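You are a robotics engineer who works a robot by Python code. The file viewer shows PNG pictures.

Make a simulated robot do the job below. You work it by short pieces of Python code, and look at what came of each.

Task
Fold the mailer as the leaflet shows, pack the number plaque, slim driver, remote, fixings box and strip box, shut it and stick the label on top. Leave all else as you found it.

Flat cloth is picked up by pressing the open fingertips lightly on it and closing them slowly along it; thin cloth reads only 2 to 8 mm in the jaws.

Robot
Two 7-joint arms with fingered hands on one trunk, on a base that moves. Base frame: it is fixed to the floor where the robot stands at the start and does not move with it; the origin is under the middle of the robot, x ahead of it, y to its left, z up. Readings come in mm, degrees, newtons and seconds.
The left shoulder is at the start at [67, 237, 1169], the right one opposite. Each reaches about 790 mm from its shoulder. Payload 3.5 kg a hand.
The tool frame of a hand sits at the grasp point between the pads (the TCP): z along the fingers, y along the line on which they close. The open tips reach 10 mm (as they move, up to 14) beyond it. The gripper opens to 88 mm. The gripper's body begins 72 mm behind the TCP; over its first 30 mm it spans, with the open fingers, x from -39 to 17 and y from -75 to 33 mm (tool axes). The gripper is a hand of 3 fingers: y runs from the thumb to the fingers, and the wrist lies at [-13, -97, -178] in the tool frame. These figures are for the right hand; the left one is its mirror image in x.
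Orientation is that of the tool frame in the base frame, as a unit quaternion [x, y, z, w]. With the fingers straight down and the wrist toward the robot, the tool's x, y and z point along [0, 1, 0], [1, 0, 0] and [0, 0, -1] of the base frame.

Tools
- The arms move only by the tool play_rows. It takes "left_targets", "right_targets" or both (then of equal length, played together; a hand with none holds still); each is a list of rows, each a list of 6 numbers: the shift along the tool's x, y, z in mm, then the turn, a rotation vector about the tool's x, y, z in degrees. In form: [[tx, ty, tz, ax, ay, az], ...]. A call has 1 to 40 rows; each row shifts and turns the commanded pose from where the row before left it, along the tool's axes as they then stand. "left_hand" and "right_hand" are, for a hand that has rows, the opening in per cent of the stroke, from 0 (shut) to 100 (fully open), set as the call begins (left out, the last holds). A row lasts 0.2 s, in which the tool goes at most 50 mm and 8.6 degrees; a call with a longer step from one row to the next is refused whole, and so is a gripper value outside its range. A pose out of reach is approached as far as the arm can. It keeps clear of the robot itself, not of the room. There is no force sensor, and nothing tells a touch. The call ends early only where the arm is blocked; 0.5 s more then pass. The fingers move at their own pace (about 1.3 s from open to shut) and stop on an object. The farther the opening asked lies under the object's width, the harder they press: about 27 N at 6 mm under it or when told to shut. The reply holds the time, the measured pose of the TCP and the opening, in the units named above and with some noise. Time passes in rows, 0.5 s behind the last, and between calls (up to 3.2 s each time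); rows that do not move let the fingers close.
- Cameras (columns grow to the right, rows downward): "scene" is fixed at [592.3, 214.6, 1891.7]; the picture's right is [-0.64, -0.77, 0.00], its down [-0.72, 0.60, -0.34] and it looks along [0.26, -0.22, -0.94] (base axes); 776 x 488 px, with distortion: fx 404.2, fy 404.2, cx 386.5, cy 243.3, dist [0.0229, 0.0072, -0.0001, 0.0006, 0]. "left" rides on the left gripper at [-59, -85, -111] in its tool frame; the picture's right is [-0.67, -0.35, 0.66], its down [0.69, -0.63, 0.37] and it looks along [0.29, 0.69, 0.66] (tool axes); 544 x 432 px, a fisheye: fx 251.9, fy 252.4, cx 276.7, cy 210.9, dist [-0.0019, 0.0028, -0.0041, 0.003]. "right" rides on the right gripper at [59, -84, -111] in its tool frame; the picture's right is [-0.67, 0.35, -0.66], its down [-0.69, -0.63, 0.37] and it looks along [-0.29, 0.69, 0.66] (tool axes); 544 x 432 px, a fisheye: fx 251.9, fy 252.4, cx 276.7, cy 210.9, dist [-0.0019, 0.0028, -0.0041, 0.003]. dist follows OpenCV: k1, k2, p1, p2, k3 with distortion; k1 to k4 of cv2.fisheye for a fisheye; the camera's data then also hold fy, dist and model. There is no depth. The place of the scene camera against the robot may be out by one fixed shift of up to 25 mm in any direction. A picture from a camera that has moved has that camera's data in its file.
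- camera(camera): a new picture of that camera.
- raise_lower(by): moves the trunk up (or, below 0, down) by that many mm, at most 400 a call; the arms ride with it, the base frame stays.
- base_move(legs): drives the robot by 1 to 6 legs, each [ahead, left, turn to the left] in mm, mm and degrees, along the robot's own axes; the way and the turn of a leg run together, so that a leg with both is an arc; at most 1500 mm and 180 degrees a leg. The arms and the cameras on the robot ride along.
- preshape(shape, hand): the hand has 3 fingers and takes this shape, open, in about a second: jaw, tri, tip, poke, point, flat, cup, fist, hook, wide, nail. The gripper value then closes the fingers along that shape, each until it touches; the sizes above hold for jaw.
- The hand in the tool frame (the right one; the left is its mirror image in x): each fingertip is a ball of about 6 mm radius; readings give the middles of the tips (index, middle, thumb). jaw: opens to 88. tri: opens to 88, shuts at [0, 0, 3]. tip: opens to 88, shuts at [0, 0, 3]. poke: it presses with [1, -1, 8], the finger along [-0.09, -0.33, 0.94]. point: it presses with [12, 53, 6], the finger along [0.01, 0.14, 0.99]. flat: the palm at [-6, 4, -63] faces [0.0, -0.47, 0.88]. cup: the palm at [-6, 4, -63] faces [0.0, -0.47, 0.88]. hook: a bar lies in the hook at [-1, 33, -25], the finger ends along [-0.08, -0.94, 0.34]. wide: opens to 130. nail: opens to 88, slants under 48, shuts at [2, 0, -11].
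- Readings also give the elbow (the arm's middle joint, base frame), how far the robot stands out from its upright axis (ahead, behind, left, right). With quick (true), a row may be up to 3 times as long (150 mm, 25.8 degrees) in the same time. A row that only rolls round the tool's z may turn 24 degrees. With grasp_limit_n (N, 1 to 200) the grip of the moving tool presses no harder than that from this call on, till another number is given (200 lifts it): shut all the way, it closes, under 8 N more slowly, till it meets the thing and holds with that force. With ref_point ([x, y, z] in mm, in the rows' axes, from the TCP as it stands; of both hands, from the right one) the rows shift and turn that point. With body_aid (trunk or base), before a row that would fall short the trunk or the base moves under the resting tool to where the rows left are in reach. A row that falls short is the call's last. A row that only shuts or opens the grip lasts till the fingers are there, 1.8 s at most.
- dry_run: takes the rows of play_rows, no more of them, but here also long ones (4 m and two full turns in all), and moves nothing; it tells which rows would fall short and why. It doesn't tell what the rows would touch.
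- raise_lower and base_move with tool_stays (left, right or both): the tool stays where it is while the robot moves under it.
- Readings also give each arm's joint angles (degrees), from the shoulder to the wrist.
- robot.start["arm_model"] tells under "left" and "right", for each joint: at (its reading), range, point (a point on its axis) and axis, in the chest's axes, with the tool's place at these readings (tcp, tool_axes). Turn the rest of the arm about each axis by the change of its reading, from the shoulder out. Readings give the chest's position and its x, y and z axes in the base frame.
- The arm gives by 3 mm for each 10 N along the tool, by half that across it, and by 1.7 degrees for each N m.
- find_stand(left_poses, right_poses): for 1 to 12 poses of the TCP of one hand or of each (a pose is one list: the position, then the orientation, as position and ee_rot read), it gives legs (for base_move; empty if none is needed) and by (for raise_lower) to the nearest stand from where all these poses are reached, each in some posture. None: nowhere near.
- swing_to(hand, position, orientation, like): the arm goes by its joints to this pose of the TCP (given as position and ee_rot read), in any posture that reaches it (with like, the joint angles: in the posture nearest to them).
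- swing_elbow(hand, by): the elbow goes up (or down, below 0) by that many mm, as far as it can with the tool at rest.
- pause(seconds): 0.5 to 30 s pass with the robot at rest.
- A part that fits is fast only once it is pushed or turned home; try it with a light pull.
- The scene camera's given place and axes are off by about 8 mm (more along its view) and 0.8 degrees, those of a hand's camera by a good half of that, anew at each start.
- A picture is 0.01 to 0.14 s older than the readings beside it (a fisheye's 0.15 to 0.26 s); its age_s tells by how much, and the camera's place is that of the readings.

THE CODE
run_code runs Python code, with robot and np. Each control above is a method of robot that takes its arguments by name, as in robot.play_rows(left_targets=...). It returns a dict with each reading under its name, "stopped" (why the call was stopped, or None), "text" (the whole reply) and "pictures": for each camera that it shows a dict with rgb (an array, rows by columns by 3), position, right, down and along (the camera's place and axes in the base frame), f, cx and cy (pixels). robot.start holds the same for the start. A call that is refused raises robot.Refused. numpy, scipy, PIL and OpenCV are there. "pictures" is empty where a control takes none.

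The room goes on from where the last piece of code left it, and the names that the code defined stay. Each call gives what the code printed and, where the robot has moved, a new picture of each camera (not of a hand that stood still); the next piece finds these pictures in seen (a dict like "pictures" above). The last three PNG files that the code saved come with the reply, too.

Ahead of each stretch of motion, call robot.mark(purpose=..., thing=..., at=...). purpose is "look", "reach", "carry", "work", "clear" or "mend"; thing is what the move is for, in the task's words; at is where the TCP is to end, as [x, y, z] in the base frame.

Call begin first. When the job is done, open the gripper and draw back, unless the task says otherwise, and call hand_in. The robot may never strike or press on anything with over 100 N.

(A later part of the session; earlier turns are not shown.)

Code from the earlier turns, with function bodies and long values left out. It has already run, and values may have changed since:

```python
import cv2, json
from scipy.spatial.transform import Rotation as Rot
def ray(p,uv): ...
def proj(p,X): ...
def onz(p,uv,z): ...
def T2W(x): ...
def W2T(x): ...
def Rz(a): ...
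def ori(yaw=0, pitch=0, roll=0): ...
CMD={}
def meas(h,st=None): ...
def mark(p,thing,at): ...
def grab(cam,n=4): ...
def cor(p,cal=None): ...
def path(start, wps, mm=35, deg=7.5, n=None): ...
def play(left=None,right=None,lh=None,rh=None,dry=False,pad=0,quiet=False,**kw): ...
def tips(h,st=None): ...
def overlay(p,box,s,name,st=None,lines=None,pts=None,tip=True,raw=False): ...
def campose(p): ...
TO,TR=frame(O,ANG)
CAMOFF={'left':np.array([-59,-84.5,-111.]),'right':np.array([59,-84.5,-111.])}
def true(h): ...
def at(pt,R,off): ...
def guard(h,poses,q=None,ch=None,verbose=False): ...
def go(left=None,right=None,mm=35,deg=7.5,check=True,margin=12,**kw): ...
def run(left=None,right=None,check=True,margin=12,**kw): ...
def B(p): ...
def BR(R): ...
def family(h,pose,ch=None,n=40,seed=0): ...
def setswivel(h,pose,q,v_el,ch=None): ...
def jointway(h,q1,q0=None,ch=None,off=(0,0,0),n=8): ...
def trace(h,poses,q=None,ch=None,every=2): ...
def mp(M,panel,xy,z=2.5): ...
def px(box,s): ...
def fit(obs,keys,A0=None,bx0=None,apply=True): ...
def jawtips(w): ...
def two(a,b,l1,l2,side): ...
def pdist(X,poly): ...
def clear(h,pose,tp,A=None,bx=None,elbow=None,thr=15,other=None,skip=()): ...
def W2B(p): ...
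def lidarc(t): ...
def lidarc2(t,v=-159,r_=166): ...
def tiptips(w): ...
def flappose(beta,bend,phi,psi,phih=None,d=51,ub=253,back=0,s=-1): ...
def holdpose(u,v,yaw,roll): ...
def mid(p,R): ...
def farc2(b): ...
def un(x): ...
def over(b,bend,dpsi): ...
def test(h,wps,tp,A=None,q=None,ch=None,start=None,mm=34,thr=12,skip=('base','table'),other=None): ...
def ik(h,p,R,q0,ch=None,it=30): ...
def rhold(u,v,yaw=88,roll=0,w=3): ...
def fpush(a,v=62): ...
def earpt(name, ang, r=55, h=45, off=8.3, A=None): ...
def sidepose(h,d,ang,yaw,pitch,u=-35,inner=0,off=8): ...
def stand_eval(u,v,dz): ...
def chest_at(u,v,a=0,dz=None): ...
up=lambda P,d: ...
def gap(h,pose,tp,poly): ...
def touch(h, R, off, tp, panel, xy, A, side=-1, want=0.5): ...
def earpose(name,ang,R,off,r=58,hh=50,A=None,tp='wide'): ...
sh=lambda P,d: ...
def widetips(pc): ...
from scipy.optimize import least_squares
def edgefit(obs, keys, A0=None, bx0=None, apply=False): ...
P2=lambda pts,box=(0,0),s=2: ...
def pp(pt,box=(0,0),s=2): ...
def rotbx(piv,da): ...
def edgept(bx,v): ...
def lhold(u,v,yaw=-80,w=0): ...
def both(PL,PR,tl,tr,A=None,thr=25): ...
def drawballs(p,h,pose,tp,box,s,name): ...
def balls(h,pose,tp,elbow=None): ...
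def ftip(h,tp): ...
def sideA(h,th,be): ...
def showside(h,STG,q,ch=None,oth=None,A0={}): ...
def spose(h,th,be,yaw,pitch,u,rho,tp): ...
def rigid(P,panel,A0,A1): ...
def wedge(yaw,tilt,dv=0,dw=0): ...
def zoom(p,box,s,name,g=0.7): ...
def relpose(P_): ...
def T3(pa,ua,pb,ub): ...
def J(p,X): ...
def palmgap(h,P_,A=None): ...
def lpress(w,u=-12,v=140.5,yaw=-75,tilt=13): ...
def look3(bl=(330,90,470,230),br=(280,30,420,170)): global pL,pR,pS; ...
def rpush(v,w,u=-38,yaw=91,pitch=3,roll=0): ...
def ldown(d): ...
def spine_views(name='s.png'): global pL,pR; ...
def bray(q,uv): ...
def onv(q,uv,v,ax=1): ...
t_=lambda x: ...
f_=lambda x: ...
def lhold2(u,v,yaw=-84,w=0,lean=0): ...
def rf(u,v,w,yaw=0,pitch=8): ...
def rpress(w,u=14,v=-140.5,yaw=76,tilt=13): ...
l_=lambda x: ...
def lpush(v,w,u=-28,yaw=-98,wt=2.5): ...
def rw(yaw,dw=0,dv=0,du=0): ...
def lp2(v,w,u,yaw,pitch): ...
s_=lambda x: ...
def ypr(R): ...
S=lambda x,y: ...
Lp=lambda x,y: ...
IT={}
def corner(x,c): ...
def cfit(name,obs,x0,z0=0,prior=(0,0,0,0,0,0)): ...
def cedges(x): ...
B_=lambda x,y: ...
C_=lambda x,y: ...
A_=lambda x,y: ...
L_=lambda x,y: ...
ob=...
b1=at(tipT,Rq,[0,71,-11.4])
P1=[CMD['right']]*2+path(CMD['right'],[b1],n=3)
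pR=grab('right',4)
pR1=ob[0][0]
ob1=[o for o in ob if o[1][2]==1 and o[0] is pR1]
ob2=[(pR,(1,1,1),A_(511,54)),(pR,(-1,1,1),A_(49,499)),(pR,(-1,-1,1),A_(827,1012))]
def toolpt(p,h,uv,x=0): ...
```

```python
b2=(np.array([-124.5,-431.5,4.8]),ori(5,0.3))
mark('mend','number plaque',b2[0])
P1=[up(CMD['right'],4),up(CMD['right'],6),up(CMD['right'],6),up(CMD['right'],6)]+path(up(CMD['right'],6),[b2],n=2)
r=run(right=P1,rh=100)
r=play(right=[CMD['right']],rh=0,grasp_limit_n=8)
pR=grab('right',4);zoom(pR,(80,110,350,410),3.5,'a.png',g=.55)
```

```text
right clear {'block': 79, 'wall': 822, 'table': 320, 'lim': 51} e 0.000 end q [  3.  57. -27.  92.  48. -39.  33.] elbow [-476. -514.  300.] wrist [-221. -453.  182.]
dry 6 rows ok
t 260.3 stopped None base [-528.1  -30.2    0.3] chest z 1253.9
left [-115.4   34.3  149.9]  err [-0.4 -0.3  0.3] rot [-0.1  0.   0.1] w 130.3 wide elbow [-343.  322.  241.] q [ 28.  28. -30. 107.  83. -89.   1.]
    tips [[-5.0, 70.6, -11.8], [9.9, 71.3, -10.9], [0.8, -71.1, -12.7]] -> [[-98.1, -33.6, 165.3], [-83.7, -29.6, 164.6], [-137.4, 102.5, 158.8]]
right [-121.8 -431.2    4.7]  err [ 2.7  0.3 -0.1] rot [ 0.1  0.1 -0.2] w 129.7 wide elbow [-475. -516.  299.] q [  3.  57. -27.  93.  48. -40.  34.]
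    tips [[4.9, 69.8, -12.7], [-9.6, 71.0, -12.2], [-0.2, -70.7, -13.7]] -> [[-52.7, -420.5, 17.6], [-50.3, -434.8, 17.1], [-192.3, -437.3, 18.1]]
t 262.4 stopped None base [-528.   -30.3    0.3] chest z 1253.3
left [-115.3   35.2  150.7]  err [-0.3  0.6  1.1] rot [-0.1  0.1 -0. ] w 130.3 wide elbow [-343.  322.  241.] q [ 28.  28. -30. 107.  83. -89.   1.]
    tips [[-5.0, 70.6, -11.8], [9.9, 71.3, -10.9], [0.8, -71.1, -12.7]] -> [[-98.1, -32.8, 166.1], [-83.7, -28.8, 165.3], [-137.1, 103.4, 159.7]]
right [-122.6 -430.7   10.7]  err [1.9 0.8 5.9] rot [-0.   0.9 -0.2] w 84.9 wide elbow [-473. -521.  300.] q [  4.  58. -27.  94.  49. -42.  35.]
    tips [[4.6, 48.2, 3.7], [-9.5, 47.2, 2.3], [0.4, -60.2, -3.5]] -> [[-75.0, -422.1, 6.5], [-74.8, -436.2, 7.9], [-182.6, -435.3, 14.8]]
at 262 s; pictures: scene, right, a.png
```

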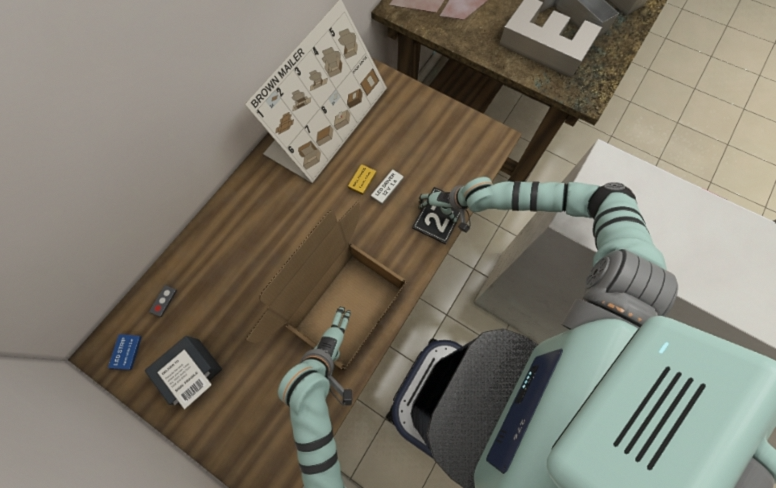

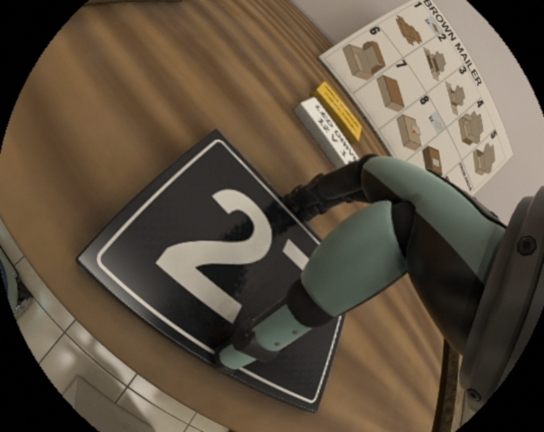

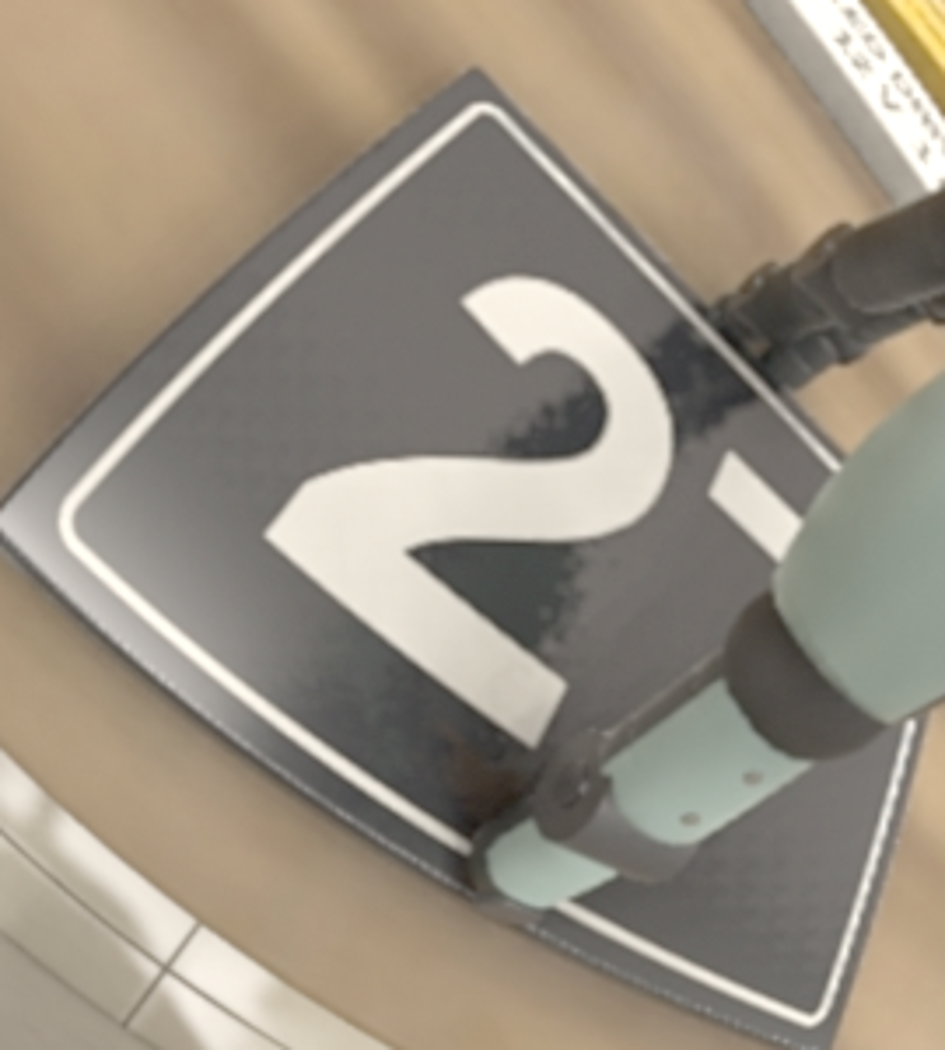

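```python
pR=grab('right',8);pS=grab('scene',6)
im=overlay(pR,(0,100,400,432),2.7,'a.png',lines=[[(-211,-200,0),(-211,-350,0),(-211,-450,0),(-211,-650,0)]])
ob2=[(pR,(1,1,1),A_(476,68)),(pR,(-1,1,1),A_(-5,519)),(pR,(-1,-1,1),A_(826,1056))]
cfit('plaque',ob2,[-133,-431,4.5,105,144,9],prior=(0,0,0,0,0,5))
overlay(pS,(395,170,480,255),10,'s.png',lines=[[(-211,-200,0),(-211,-650,0)]]+cedges(IT['plaque']))
```

```text
plaque u,v,a,du,dv,h [-134.8 -430.9    4.8  106.2  146.3    9. ] res [ 0.4  0.5 -0.5 -0.   0.1 -0.5]
at 262 s; pictures: a.png, s.png
```

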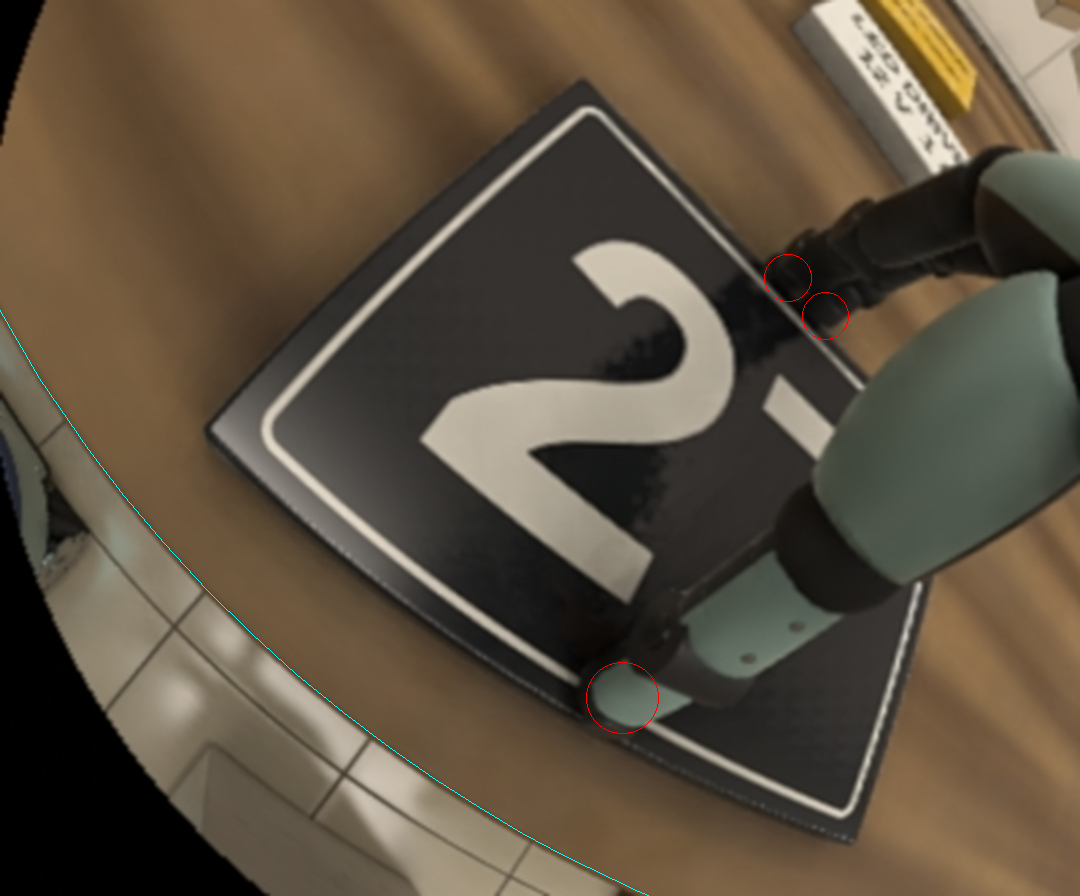

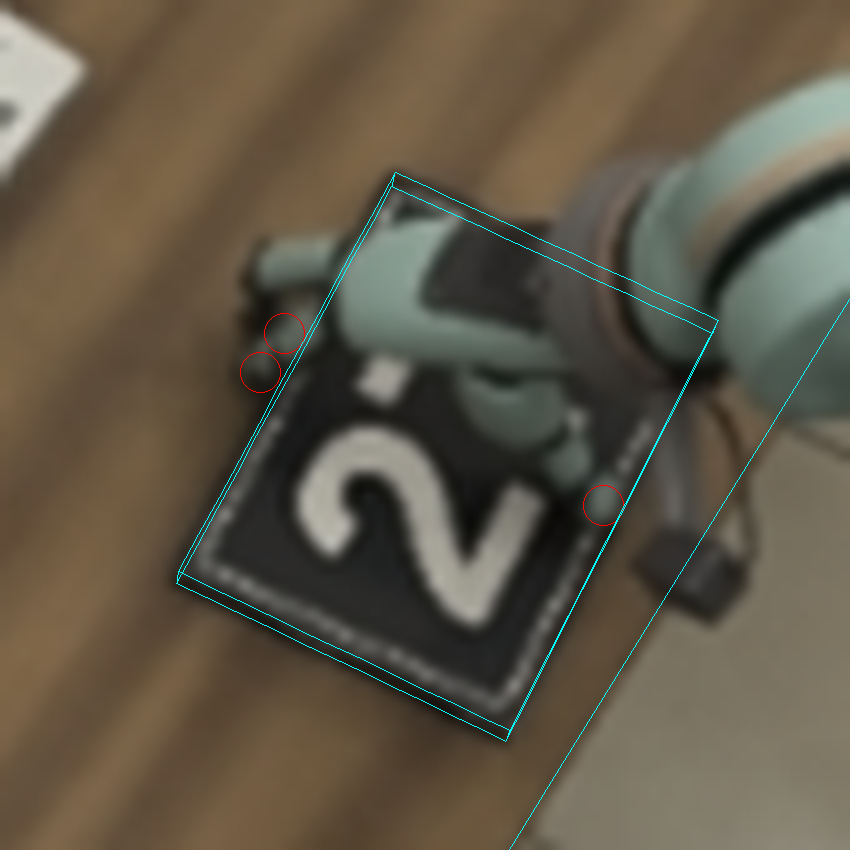

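```python
FT=[-2,62.2,-4.7]
fq=lambda u,w,pitch:at([u,-429.3+(u+75)*0.0,w],ori(4.8,pitch),FT)
c0=up(CMD['right'],6.5)
P1=[c0,c0,c0,fq(-67,15.5,-.3),fq(-73.5,14,-.3),fq(-74,8.3,-.3),fq(-82,8.3,-.3),fq(-91,8.3,-.3),fq(-99,8.3,.3),fq(-105,8.5,2.2),fq(-108,9.2,4.8)]
for p_ in P1: print(p_[0].round(1),(p_[0]+p_[1]@np.array([0,-62.5,-5.5])).round(1))
mark('mend','number plaque',P1[-1][0])
r=run(right=P1,rh=87,grasp_limit_n=200)
pR=grab('right',6);overlay(pR,(0,100,400,432),2.7,'a.png',lines=[[(-211,-200,0),(-211,-350,0),(-211,-450,0),(-211,-650,0)]])
```

```text
[-124.5 -431.5   11.3] [-186.8 -436.9   16.5]
[-124.5 -431.5   11.3] [-186.8 -436.9   16.5]
[-124.5 -431.5   11.3] [-186.8 -436.9   16.5]
[-129.2 -432.5   11.1] [-191.4 -437.7   17. ]
[-135.7 -432.5    9.6] [-197.9 -437.7   15.5]
[-136.2 -432.5    3.9] [-198.4 -437.7    9.8]
[-144.2 -432.5    3.9] [-206.4 -437.7    9.8]
[-153.2 -432.5    3.9] [-215.4 -437.7    9.8]
[-161.1 -432.5    3.3] [-223.4 -437.7    8.4]
[-166.9 -432.5    1.4] [-229.4 -437.7    4.5]
[-169.5 -432.5   -0.7] [-232.1 -437.7   -0.4]
right clear {'block': 76, 'wall': 825, 'table': 331, 'lim': 45} e 0.001 end q [ -9.  56. -22.  99.  37. -32.  35.] elbow [-530. -514.  296.] wrist [-279. -454.  168.]
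dry 11 rows ok
t 265.1 stopped None base [-528.1  -30.3    0.3] chest z 1253.1
left [-116.6   32.7  149.6]  err [-1.6 -1.9  0. ] rot [ 0.   0.1 -0.1] w 130.3 wide elbow [-343.  322.  241.] q [ 28.  28. -30. 107.  83. -89.   1.]
    tips [[-5.0, 70.6, -11.8], [9.9, 71.3, -10.9], [0.8, -71.1, -12.7]] -> [[-99.6, -35.3, 164.9], [-85.2, -31.4, 164.1], [-138.3, 101.0, 158.7]]
right [-168.4 -432.6    1.5]  err [ 1.1 -0.1  2.2] rot [ 0.1  0.3 -0.1] w 114.0 wide elbow [-530. -517.  301.] q [ -9.  56. -21. 100.  38. -33.  36.]
    tips [[4.8, 62.4, -5.7], [-8.9, 63.1, -5.7], [0.6, -63.3, -6.2]] -> [[-107.3, -422.7, 12.0], [-105.4, -436.3, 12.1], [-231.8, -437.2, 2.7]]
at 265 s; pictures: scene, right, a.png
```

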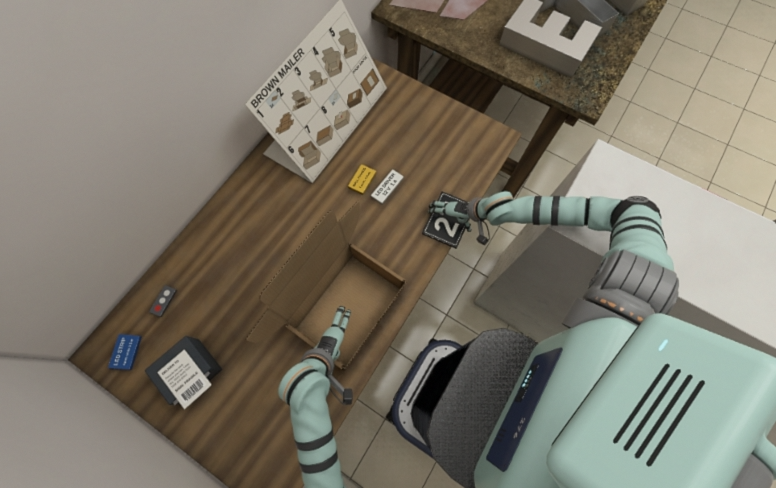

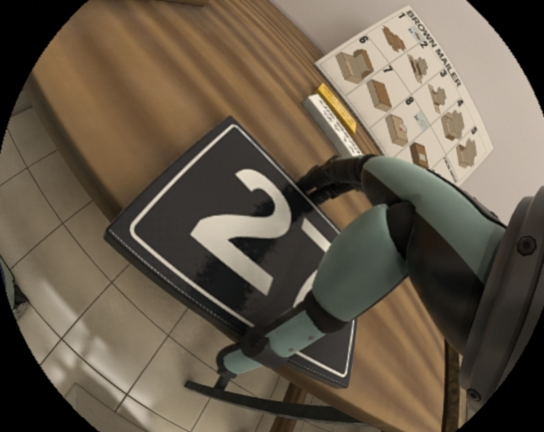

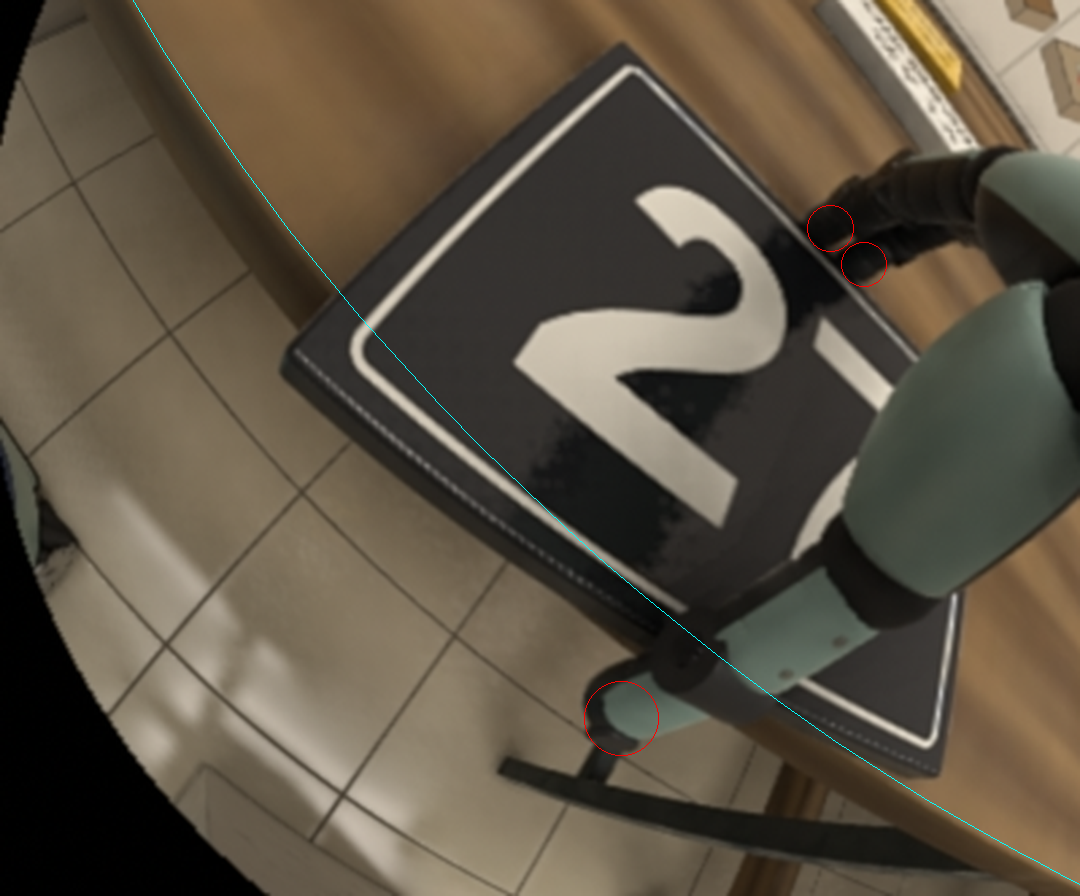

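```python
D_=lambda x,y:pp((x,y),(0,100),2.7)
ob2=[(pR,(1,1,1),D_(623,41)),(pR,(-1,1,1),D_(291,347)),(pR,(-1,1,0),D_(280,371)),(pR,(-1,-1,1),D_(941,769)),(pR,(-1,-1,0),D_(936,780))]
cfit('plaque',ob2,[-165,-431,4.5,105,144,9],prior=(0,0,0,0,0,0.3))
cfit('plaque',ob2[:2]+ob2[3:4],[-165,-431,4.5,105,144,9],prior=(0,0,0,0,0,5))
x=IT['plaque']
for t in tips('right'): print((Rz(-x[2])@(t-[x[0],x[1],0])).round(1))
print(true('right')[0],meas('right')[0],CMD['right'][0])
```

```text
plaque u,v,a,du,dv,h [-160.3 -436.5    7.4  112.   156.1    5.9] res [-0.2 -0.2 -0.7  1.6  1.3 -1.8  2.4  2.6 -3.5 -1.2]
plaque u,v,a,du,dv,h [-163.5 -432.9    7.4  107.4  147.4    9. ] res [-0.3 -0.4  0.3  0.  -0.1  0.3]
[57.1  2.8 12. ]
[ 57.2 -10.9  12.1]
[-68.3   4.5   2.7]
[-166.62219902 -432.07353123   -0.3785039 ] [-168.41922407 -432.57476938    1.46786607] [-169.53992588 -432.46061299   -0.68827829]
at 265 s; pictures: none, as the robot has not moved
```

```python
b3=at([-108,-427.8,7.8],ori(7.2,4.8),FT)
r=run(right=[b3]*6,rh=70)
pR=grab('right',6);overlay(pR,(0,100,400,432),2.7,'a.png');print(true('right')[0])
```

```text
right clear {'block': 82, 'wall': 833, 'table': 364, 'lim': 46} e 0.000 end q [ -8.  58. -24.  98.  39. -29.  33.] elbow [-524. -521.  303.] wrist [-278. -460.  167.]
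dry 6 rows ok
t 266.6 stopped None base [-528.1  -30.3    0.3] chest z 1253.1
left [-116.6   32.9  149.4]  err [-1.7 -1.7 -0.2] rot [ 0.   0.1 -0.1] w 130.3 wide elbow [-343.  322.  241.] q [ 28.  28. -30. 107.  83. -89.   1.]
    tips [[-5.0, 70.6, -11.8], [9.9, 71.3, -10.9], [0.8, -71.1, -12.7]] -> [[-99.6, -35.1, 164.7], [-85.2, -31.2, 163.9], [-138.3, 101.2, 158.5]]
right [-168.4 -433.1    1.2]  err [1.  0.4 3.3] rot [ 0.1  0.1 -0.2] w 110.6 wide elbow [-526. -524.  306.] q [ -8.  58. -23.  99.  39. -30.  34.]
    tips [[5.8, 60.9, -4.3], [-8.7, 61.8, -4.2], [0.2, -56.4, -3.7]] -> [[-109.2, -420.1, 10.4], [-106.5, -434.3, 10.4], [-224.5, -439.8, 0.3]]
[-168.42747718 -432.50032771   -0.50385567]
at 267 s; pictures: scene, right, a.png
```

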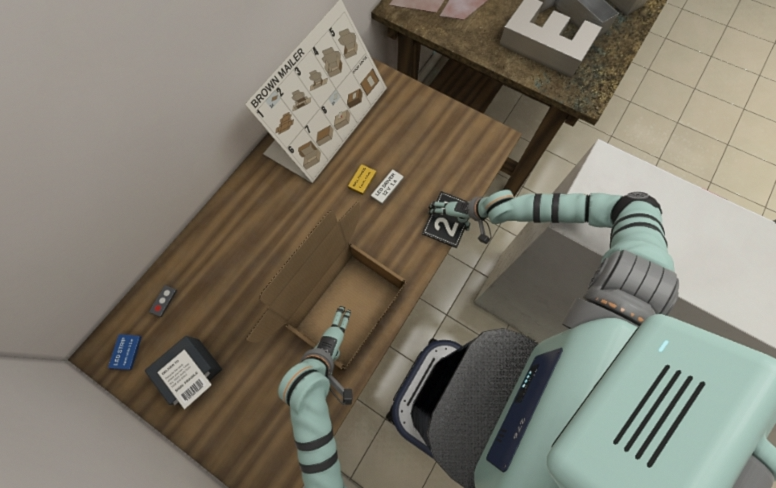

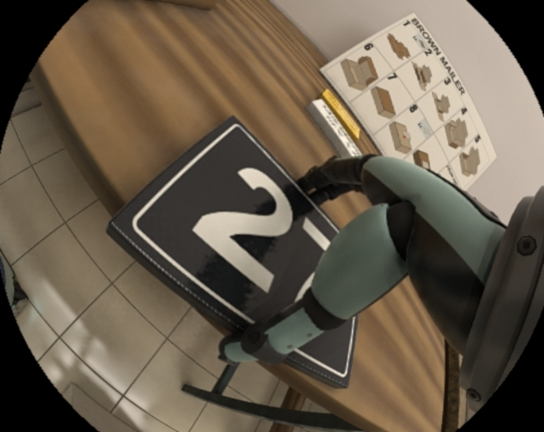

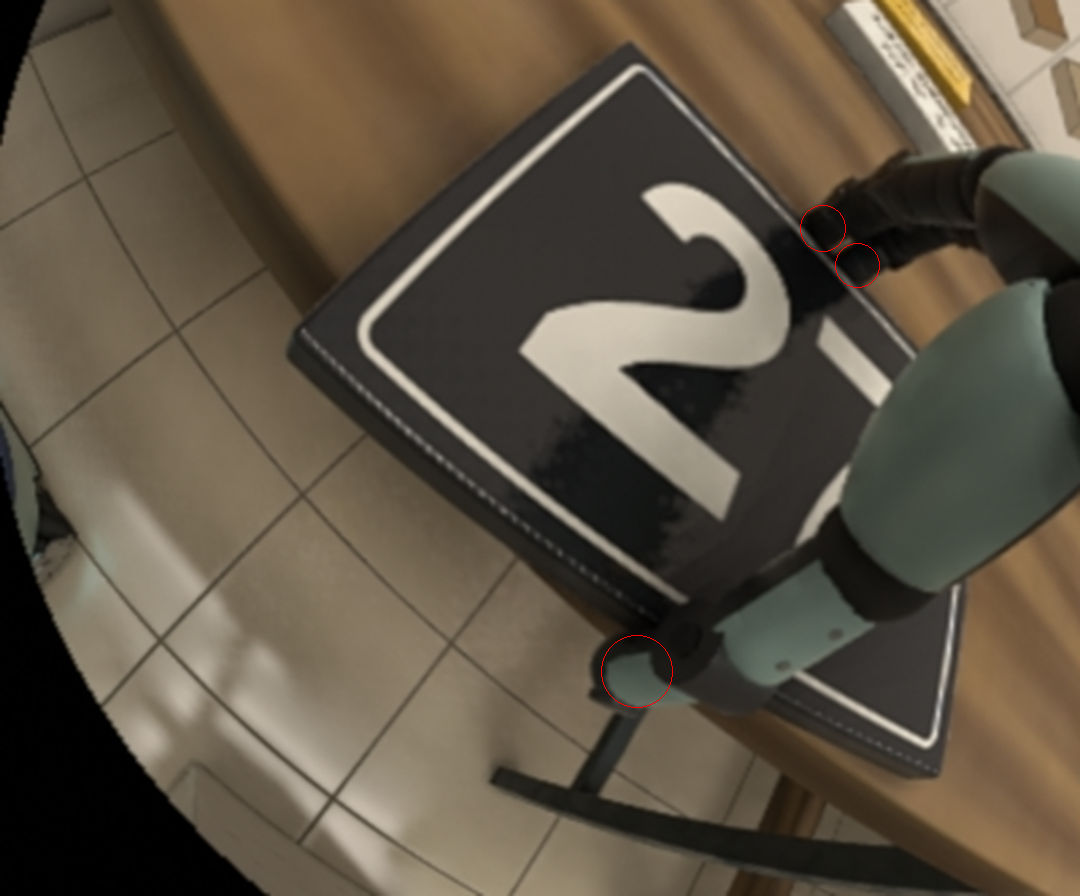

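```python
mark('carry','number plaque',B([5,0,8]))
pR0=pR
r=go(right=[up(b3,16)],mm=5.5)
pR=grab('right',6);overlay(pR,(0,100,400,432),2.7,'a.png');print(true('right')[0])
```

```text
right clear {'block': 85, 'wall': 833, 'table': 367, 'lim': 43} e 0.000 end q [ -8.  60. -22. 101.  41. -31.  34.] elbow [-527. -526.  312.] wrist [-278. -460.  183.]
dry 3 rows ok
t 267.6 stopped None base [-528.1  -30.2    0.3] chest z 1253.1
left [-116.5   32.4  149.6]  err [-1.5 -2.2  0. ] rot [ 0.   0.1 -0.1] w 130.3 wide elbow [-343.  322.  241.] q [ 28.  28. -30. 107.  83. -89.   1.]
    tips [[-5.0, 70.6, -11.8], [9.9, 71.3, -10.9], [0.8, -71.1, -12.7]] -> [[-99.5, -35.6, 164.9], [-85.1, -31.6, 164.1], [-138.2, 100.7, 158.7]]
right [-167.  -433.4   15.8]  err [2.4 0.2 1.9] rot [ 0.  -0.1 -0.1] w 109.5 wide elbow [-524. -528.  312.] q [ -9.  60. -22. 102.  40. -32.  35.]
    tips [[5.8, 60.9, -4.3], [-8.7, 61.8, -4.2], [0.0, -55.8, -3.3]] -> [[-107.8, -420.2, 25.3], [-105.2, -434.5, 25.2], [-222.4, -440.2, 14.3]]
[-167.12826055 -433.32148303   14.297989  ]
at 268 s; pictures: scene, right, a.png
```

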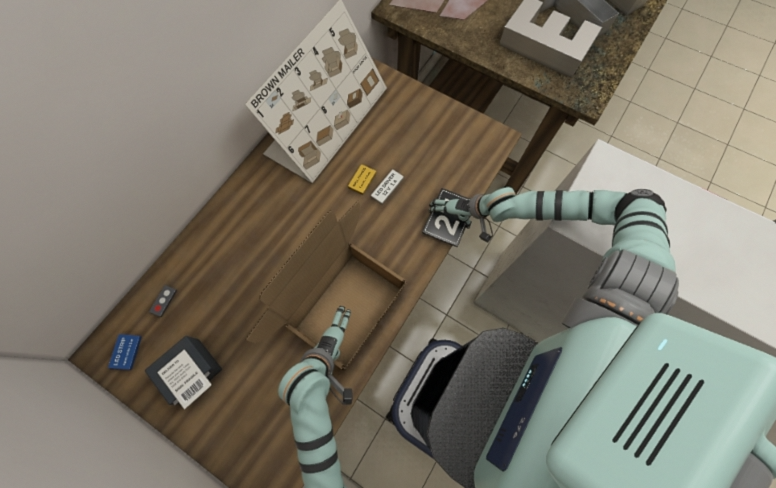

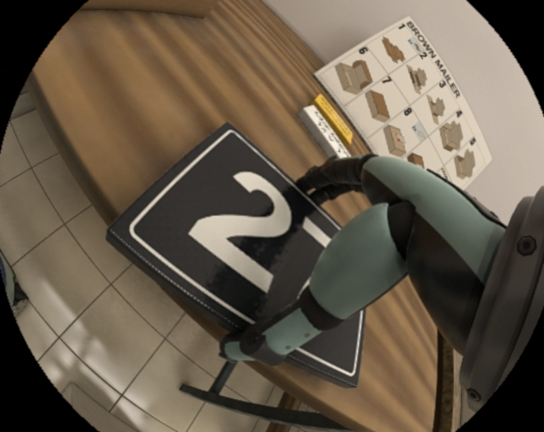

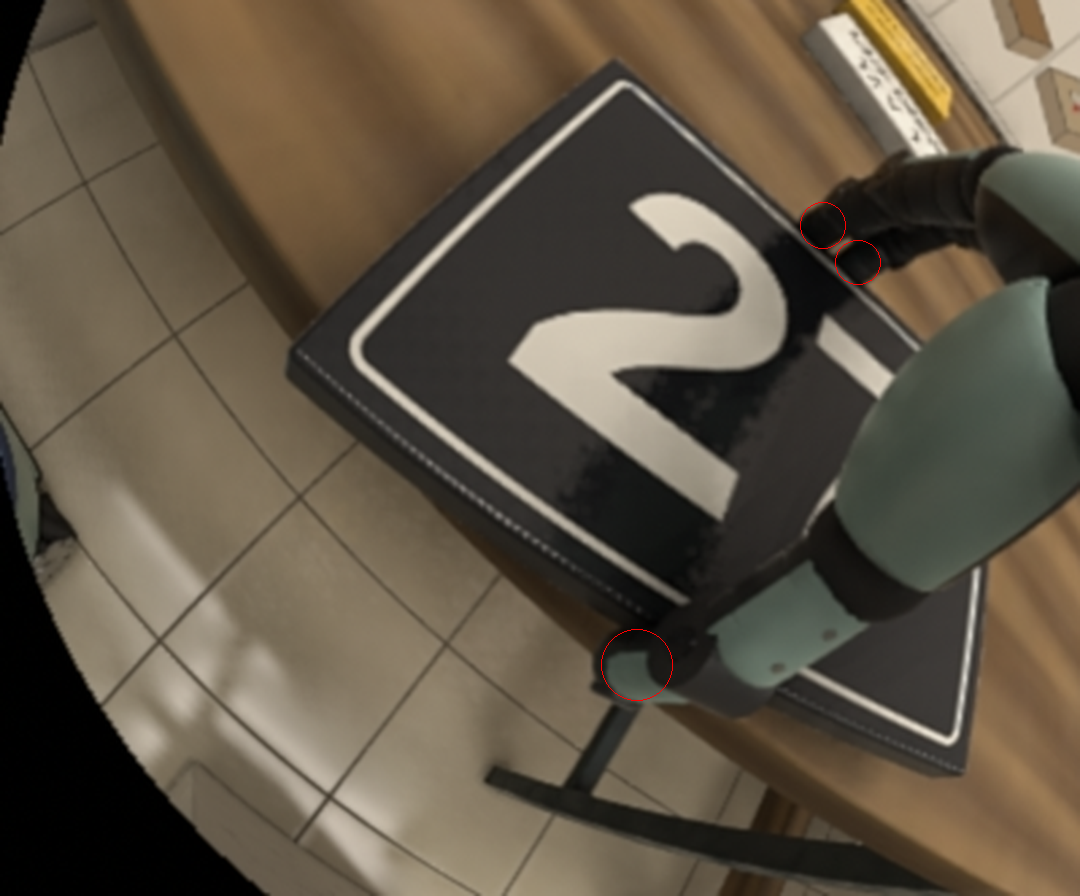

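```python
def feat(p0,p1,pts,win=15):
    g0=cv2.cvtColor(p0['rgb'],cv2.COLOR_RGB2GRAY);g1=cv2.cvtColor(p1['rgb'],cv2.COLOR_RGB2GRAY)
    a=np.array(pts,np.float32).reshape(-1,1,2);b,st,_=cv2.calcOpticalFlowPyrLK(g0,g1,a,None,winSize=(win,win),maxLevel=3);return b.reshape(-1,2)
F0=np.array([D_(*x) for x in[(638,68),(364,338),(520,351),(643,196),(723,519),(738,474),(823,318),(931,744),(685,241)]])
X0=np.array([np.ravel(W2T(x)) for x in onz(cor(pR0),F0,T2W([0,0,9])[2])])
def plaqpose(p,F):
    c=X0.mean(0)*0+[IT['plaque'][0],IT['plaque'][1],9]
    f=lambda x:(X0-c)@Rot.from_rotvec(np.radians(x[3:])).as_matrix().T+c+x[:3]
    s=least_squares(lambda x:np.concatenate([proj(cor(p),T2W(X))[0] for X in f(x)])-F.ravel(),np.r_[meas('right')[0]-[-168,-433,1],0,0,0],loss='soft_l1');print('shift',s.x[:3].round(1),'rot',s.x[3:].round(1),'rms',s.fun.std().round(2));return s.x
F1=feat(pR0,pR,F0);print((F1-F0).round(1).tolist());xx=plaqpose(pR,F1)
pL=grab('left',8);zoom(pL,(255,20,365,130),9,'c.png',g=.6)
```

```text
[[-5.2, 5.8], [-2.9, 5.6], [-3.9, 3.4], [-4.3, 3.9], [-0.4, -0.0], [-0.6, 0.4], [0.5, 0.0], [8.1, -0.9], [-3.9, 2.8]]
shift [ 0.9 -0.7 14.3] rot [-4.9 -0.5  0.1] rms 0.2
at 268 s; pictures: c.png
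```

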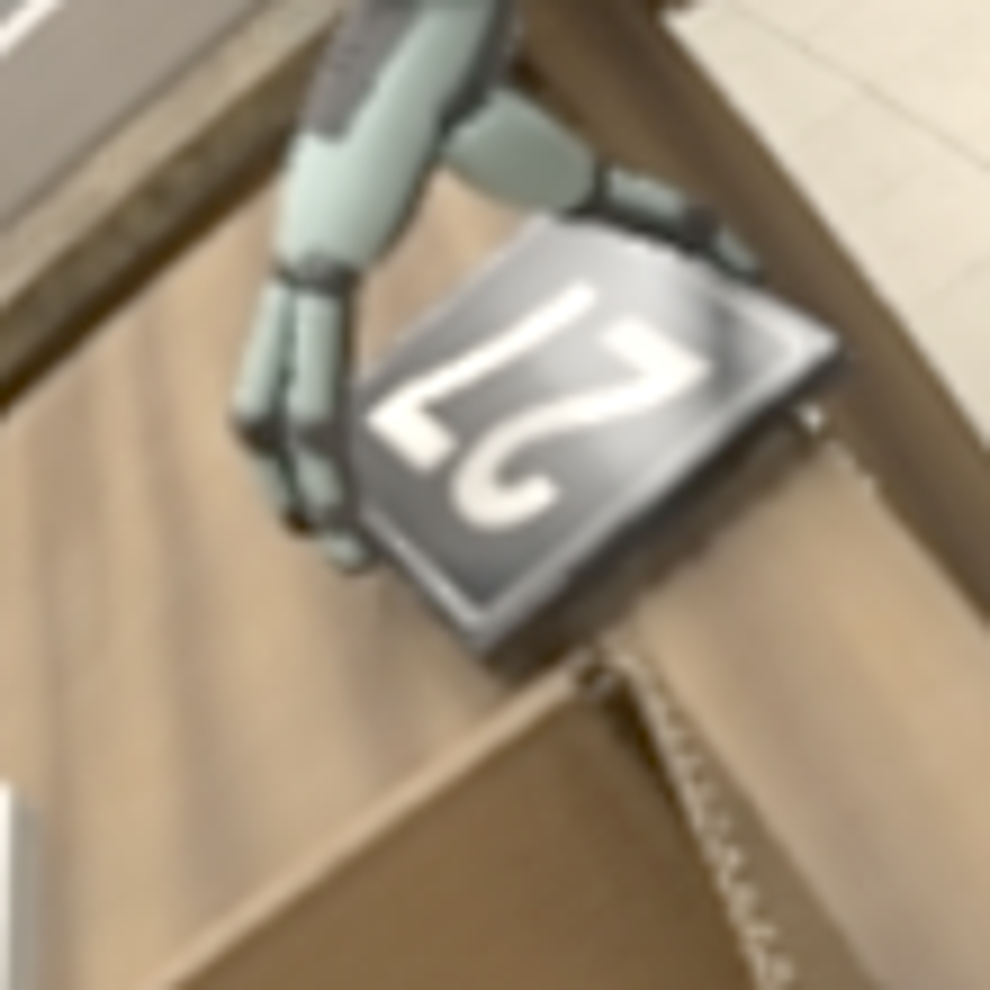

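```python
pm,Rm=meas('right');pm=(pm+true('right')[0])/2
cq=np.array([IT['plaque'][0],IT['plaque'][1],9])+xx[:3];offq=Rm.T@(cq-pm);print('plaque top centre in tool',offq.round(1))
THq=np.array([0,-56,-3.5])
Rp=BR(ori(0,1.8,2.5));pt=B([5,0,0]);pe=at(pt,Rp,offq);pe=up(pe,9.9-(pe[0]+Rp@THq)[2]);print(pe[0].round(1),W2B(pe[0]).round(1),'top centre',(pe[0]+Rp@offq).round(1))
w1=(np.array([-160,-428,32.]),CMD['right'][1]);w2=(np.array([-110,-345,105.]),ori(4,3.5,1));w3=(np.array([-92,-285,128.]),ori(2,2.5,2));w4=(np.array([-72,-90,128.]),Rp);w5=up(pe,100)
PR=path(CMD['right'],[w1+(14,),w2,w3,w4,w5+(22,),up(pe,32)+(24,)],mm=30)
lrdy=(np.array([0,240,175.]),ori(-8,10))
PL=path(CMD['left'],[(np.array([-105,110,165.]),ori(-60,4)),(np.array([-70,200,175.]),ori(-35,8)),lrdy],mm=32)
print(len(PR),len(PL));trace('left',PL);guard('right',PR);both(PL,PR,'wide',widetips(85))
for p_ in PR[8:]+[pe]: print(p_[0].round(),clear('right',p_,widetips(85),thr=18,skip=('base','table')))
for p_ in PL: print(clear('left',p_,'wide',thr=25,skip=('base','table')),end='')
play(PL,PR,dry=True)
```

```text
plaque top centre in tool [-0.8  5.1 -7.8]
[-65.  -54.6   8.2] [0.2 1.1 8.2] top centre [-60.2 -55.9  16.1]
20 10
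   0 [-111.   64.  156.] q [ 26.  31. -27. 108.  83. -88.   2.] el [-356.  339.  244.] wr [-142.  167.  327.] e 0.000
   2 [-101.  121.  166.] q [ 22.  36. -20. 111.  83. -86.   6.] el [-380.  369.  250.] wr [-151.  220.  336.] e 0.000
   4 [-81. 171. 172.] q [ 17.  38. -13. 112.  76. -82.  11.] el [-403.  383.  248.] wr [-159.  260.  337.] e 0.000
   6 [-55. 209. 175.] q [ 16.  37.  -9. 111.  67. -80.  20.] el [-408.  380.  244.] wr [-155.  279.  337.] e 0.000
   8 [-18. 230. 175.] q [ 19.  33.  -8. 106.  55. -81.  30.] el [-392.  361.  238.] wr [-136.  274.  334.] e 0.000
   9 [  0. 240. 175.] q [ 21.  30.  -7. 103.  49. -81.  36.] el [-382.  350.  236.] wr [-123.  270.  333.] e 0.000
right clear {'block': 31, 'wall': 443, 'table': 184, 'lim': 26} e 0.001 end q [ 31.  12. -49.  87.  22. -86.  88.] elbow [-342. -299.  219.] wrist [-168.  -70.  214.]
hands (159, 16, 'cam', 'cam')
[ -90. -262.  128.] {}
[ -87. -233.  128.] {}
[ -84. -205.  128.] {}
[ -81. -177.  128.] {}
[ -78. -148.  128.] {}
[ -75. -120.  128.] {}
[-72. -91. 128.] {}
[-69. -73. 118.] {}
[-65. -55. 108.] {}
[-65. -55.  86.] {}
[-65. -55.  63.] {}
[-65. -55.  40.] {}
[-65. -55.   8.] {'thumb/front': 17, 'index/back': 18, 'middle/back': 18}
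{}{}{}{}{}{}{}{}{}{}dry 20 rows ok
at 268 s; pictures: scene
```

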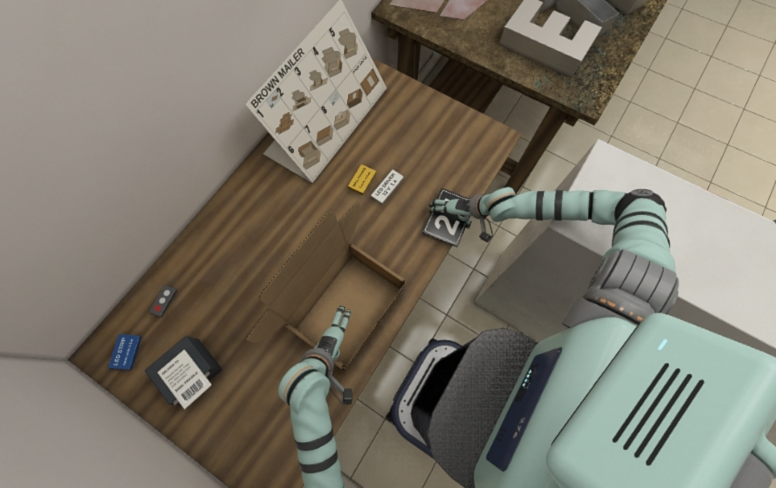

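```python
lrdy=(np.array([-5,195,175.]),ori(0,10))
def wr2tcp(w,R,h='left'): return (np.array(w,float)-R@np.array([13 if h=='left' else -13,-97,-178.]),R)
PL=path(CMD['left'],[wr2tcp((-120,165,335),ori(-45,4)),wr2tcp((-122,190,338),ori(-22,7)),lrdy],mm=32,deg=8)
trace('left',PL,every=1)
for p_ in PL: print(clear('left',p_,'wide',thr=25,skip=('base','table')),end='')
print();trace('right',PR);both(PL,PR,'wide',widetips(85))
```

```text
0 [-98.  46. 153.] q [ 28.  28. -28. 106.  79. -88.   5.] el [-346.  322.  242.] wr [-133.  148.  326.] e 0.000
   1 [-81.  58. 157.] q [ 28.  28. -26. 105.  75. -87.  10.] el [-346.  323.  242.] wr [-129.  155.  329.] e 0.000
   2 [-64.  70. 161.] q [ 29.  27. -25. 104.  71. -86.  15.] el [-345.  322.  243.] wr [-124.  161.  332.] e 0.000
   3 [-49.  84. 165.] q [ 28.  27. -23. 104.  66. -86.  20.] el [-345.  321.  242.] wr [-121.  168.  335.] e 0.000
   4 [-38. 101. 168.] q [ 27.  27. -21. 105.  62. -86.  26.] el [-350.  323.  240.] wr [-122.  177.  336.] e 0.000
   5 [-27. 118. 171.] q [ 27.  27. -20. 105.  57. -86.  31.] el [-354.  323.  237.] wr [-123.  184.  337.] e 0.000
   6 [-17. 135. 173.] q [ 26.  26. -18. 105.  52. -86.  36.] el [-356.  322.  235.] wr [-122.  190.  338.] e 0.000
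   7 [-13. 155. 174.] q [ 24.  26. -16. 106.  47. -87.  41.] el [-364.  321.  231.] wr [-127.  197.  336.] e 0.000
   8 [ -9. 175. 174.] q [ 23.  25. -14. 106.  42. -88.  46.] el [-369.  319.  227.] wr [-130.  203.  335.] e 0.000
   9 [ -5. 195. 175.] q [ 22.  24. -13. 107.  37. -89.  51.] el [-373.  316.  223.] wr [-131.  208.  333.] e 0.000
{}{}{}{'middle/lid': 16, 'middle/ll': 23}{'index/lid': 10, 'middle/lid': 4, 'index/ll': 11, 'middle/ll': 3}{'index/lid': 12, 'middle/lid': 24, 'index/ll': -3, 'middle/ll': -7}{'index/ll': -7, 'middle/ll': -7}{'index/ll': -7, 'middle/ll': 4}{'index/ll': 14}{}
   0 [-163. -430.   25.] q [ -8.  60. -22. 103.  41. -34.  36.] el [-524. -529.  314.] wr [-273. -457.  194.] e 0.001
   2 [-143. -400.   56.] q [ -5.  59. -20. 108.  43. -46.  43.] el [-509. -524.  307.] wr [-251. -426.  226.] e 0.000
   4 [-120. -361.   91.] q [  2.  56. -21. 113.  45. -60.  51.] el [-481. -514.  294.] wr [-227. -385.  261.] e 0.000
   6 [-101. -315.  116.] q [  9.  50. -23. 116.  47. -74.  60.] el [-447. -494.  277.] wr [-206. -338.  289.] e 0.000
   8 [ -90. -262.  128.] q [ 15.  43. -27. 117.  45. -86.  68.] el [-414. -462.  256.] wr [-193. -283.  301.] e 0.000
   10 [ -84. -205.  128.] q [ 20.  34. -32. 115.  41. -94.  75.] el [-389. -419.  236.] wr [-187. -225.  301.] e 0.000
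   12 [ -78. -148.  128.] q [  24.   25.  -36.  111.   37. -101.   81.] el [-367. -371.  223.] wr [-181. -166.  302.] e 0.000
   14 [-72. -91. 128.] q [  28.   16.  -39.  105.   34. -105.   86.] el [-348. -321.  219.] wr [-175. -107.  302.] e 0.000
   16 [-65. -55. 108.] q [  31.   11.  -43.   97.   29. -101.   87.] el [-337. -295.  221.] wr [-168.  -71.  282.] e 0.000
   18 [-65. -55.  63.] q [ 31.  12. -47.  90.  24. -91.  88.] el [-341. -299.  220.] wr [-168.  -70.  237.] e 0.000
   19 [-65. -55.  40.] q [ 31.  12. -49.  87.  22. -86.  88.] el [-342. -299.  219.] wr [-168.  -70.  214.] e 0.000
hands (102, 16, 'cam', 'cam')
at 268 s; pictures: none, as the robot has not moved
```

```python
lrdy=wr2tcp((-150,205,335),ori(0,3))
PL=path(CMD['left'],[wr2tcp((-150,165,332),ori(-45,2)),wr2tcp((-155,190,335),ori(-22,2)),lrdy],mm=32,deg=6.5)
trace('left',PL,every=2)
for p_ in PL: print(clear('left',p_,widetips(80),thr=30,skip=('base','table')),end='')
print();both(PL,PR,widetips(70),widetips(85));play(PL,PR,dry=True)
```

```text
0 [-109.   45.  151.] q [ 28.  28. -29. 107.  79. -88.   5.] el [-350.  325.  241.] wr [-141.  146.  324.] e 0.000
   2 [-96.  67. 155.] q [ 26.  29. -27. 109.  72. -88.  16.] el [-358.  331.  238.] wr [-147.  158.  329.] e 0.000
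   4 [-83.  91. 158.] q [ 24.  29. -24. 111.  66. -90.  26.] el [-366.  334.  236.] wr [-152.  169.  332.] e 0.000
   6 [-72. 120. 159.] q [ 22.  29. -21. 112.  60. -91.  36.] el [-375.  337.  232.] wr [-155.  182.  334.] e 0.000
   8 [-60. 149. 161.] q [ 21.  29. -19. 112.  54. -94.  45.] el [-381.  336.  229.] wr [-155.  193.  335.] e 0.000
   10 [-49. 178. 162.] q [ 20.  27. -16. 112.  48. -97.  54.] el [-384.  332.  225.] wr [-153.  201.  335.] e 0.000
   11 [-44. 192. 162.] q [ 20.  26. -15. 111.  45. -99.  58.] el [-384.  328.  223.] wr [-150.  205.  335.] e 0.000
{}{}{}{}{}{}{}{}{}{}{}{}
hands (95, 16, 'cam', 'cam')
dry 20 rows ok
at 268 s; pictures: scene
```

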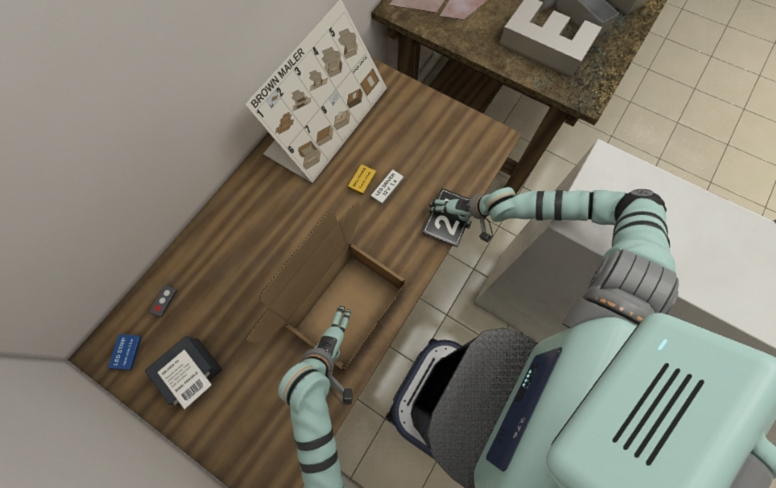

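```python
PL1=path(CMD['left'],[wr2tcp((-150,165,332),ori(-45,2)),wr2tcp((-155,190,335),ori(-22,2)),lrdy],mm=34,deg=8.4);print(len(PL1))
PR1=path(CMD['right'],[w1+(14,),w2,w3],mm=28,n=len(PL1))
r=run(PL1,PR1,lh=45)
pR1=pR;pR=grab('right',4);F2=feat(pR1,pR,F1);print((F2-F1).round(1).tolist());xx2=plaqpose(pR,F2)
```

```text
9
left clear {'block': 739, 'wall': 27, 'table': 207, 'lim': 31} e 0.000 end q [ 20.  27. -15. 111.  45. -99.  58.] elbow [-384.  329.  224.] wrist [-150.  205.  335.]
right clear {'block': 46, 'wall': 680, 'table': 271, 'lim': 26} e 0.001 end q [ 13.  46. -25. 117.  47. -82.  65.] elbow [-425. -477.  267.] wrist [-196. -308.  301.]
dry 9 rows ok
t 270.6 stopped None base [-528.1  -30.2    0.3] chest z 1254.9
left [-42.7 191.8 163. ]  err [ 1.1 -0.2  0.6] rot [ 0.   0.2 -0.1] w 56.2 wide elbow [-383.  330.  225.] q [  20.   27.  -15.  112.   46. -100.   59.]
    tips [[-4.8, 34.4, 2.4], [8.9, 35.0, 2.5], [-0.4, -35.7, 1.8]] -> [[-8.2, 186.9, 162.2], [-7.6, 200.6, 162.2], [-78.2, 191.4, 159.4]]
right [ -88.7 -283.8  128.4]  err [3.3 1.2 0.4] rot [ 0.2 -0.   0. ] w 89.8 wide elbow [-425. -475.  270.] q [ 13.  47. -25. 118.  47. -82.  65.]
    tips [[5.0, 50.3, 2.0], [-8.7, 51.5, 2.1], [-0.1, -51.9, 0.7]] -> [[-38.6, -276.9, 128.8], [-36.9, -290.5, 128.2], [-140.5, -285.7, 125.4]]
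[[-55.400001525878906, 12.600000381469727], [-1.399999976158142, 28.5], [41.400001525878906, 74.0], [59.79999923706055, 79.9000015258789], [-26.799999237060547, 23.5], [-3.0999999046325684, -4.300000190734863], [11.0, -7.099999904632568], [-163.1999969482422, -27.100000381469727], [4.900000095367432, -3.799999952316284]]
shift [ 94.7 134.1  91.7] rot [ 17.9 -29.1  -1.9] rms 39.18
at 271 s; pictures: scene, right, left
```

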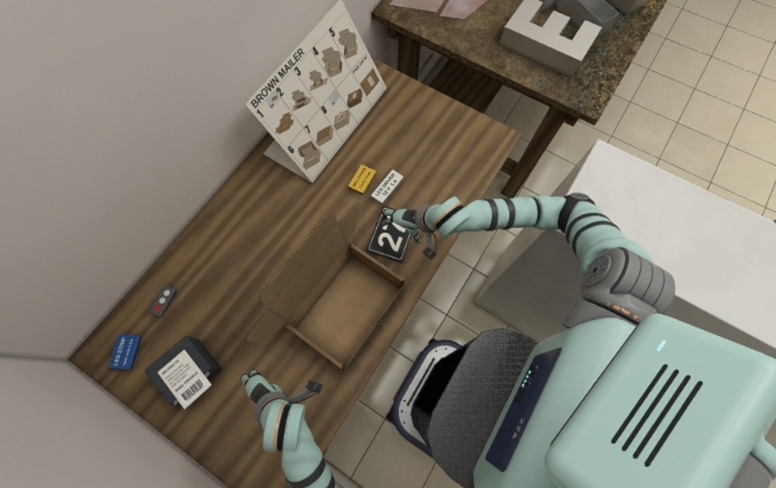

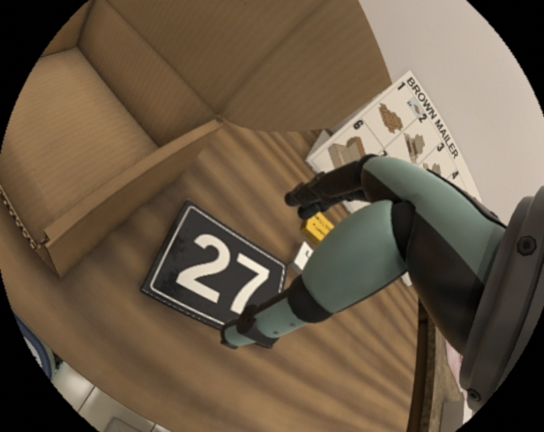

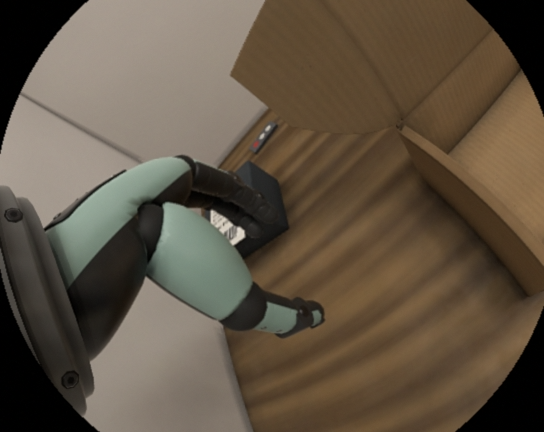

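```python
pR=grab('right',8);pS=grab('scene',8);pL=grab('left',6)
zoom(pR,(120,180,340,370),5,'a.png',g=.6);zoom(pS,(330,150,450,290),7,'s.png')
for p_ in PR1: print(p_[0].round())
```

```text
[-164. -430.   25.]
[-156. -422.   37.]
[-146. -404.   53.]
[-135. -387.   68.]
[-125. -369.   84.]
[-114. -352.   99.]
[-106. -331.  110.]
[ -99. -308.  119.]
[ -92. -285.  128.]
at 271 s; pictures: a.png, s.png
```

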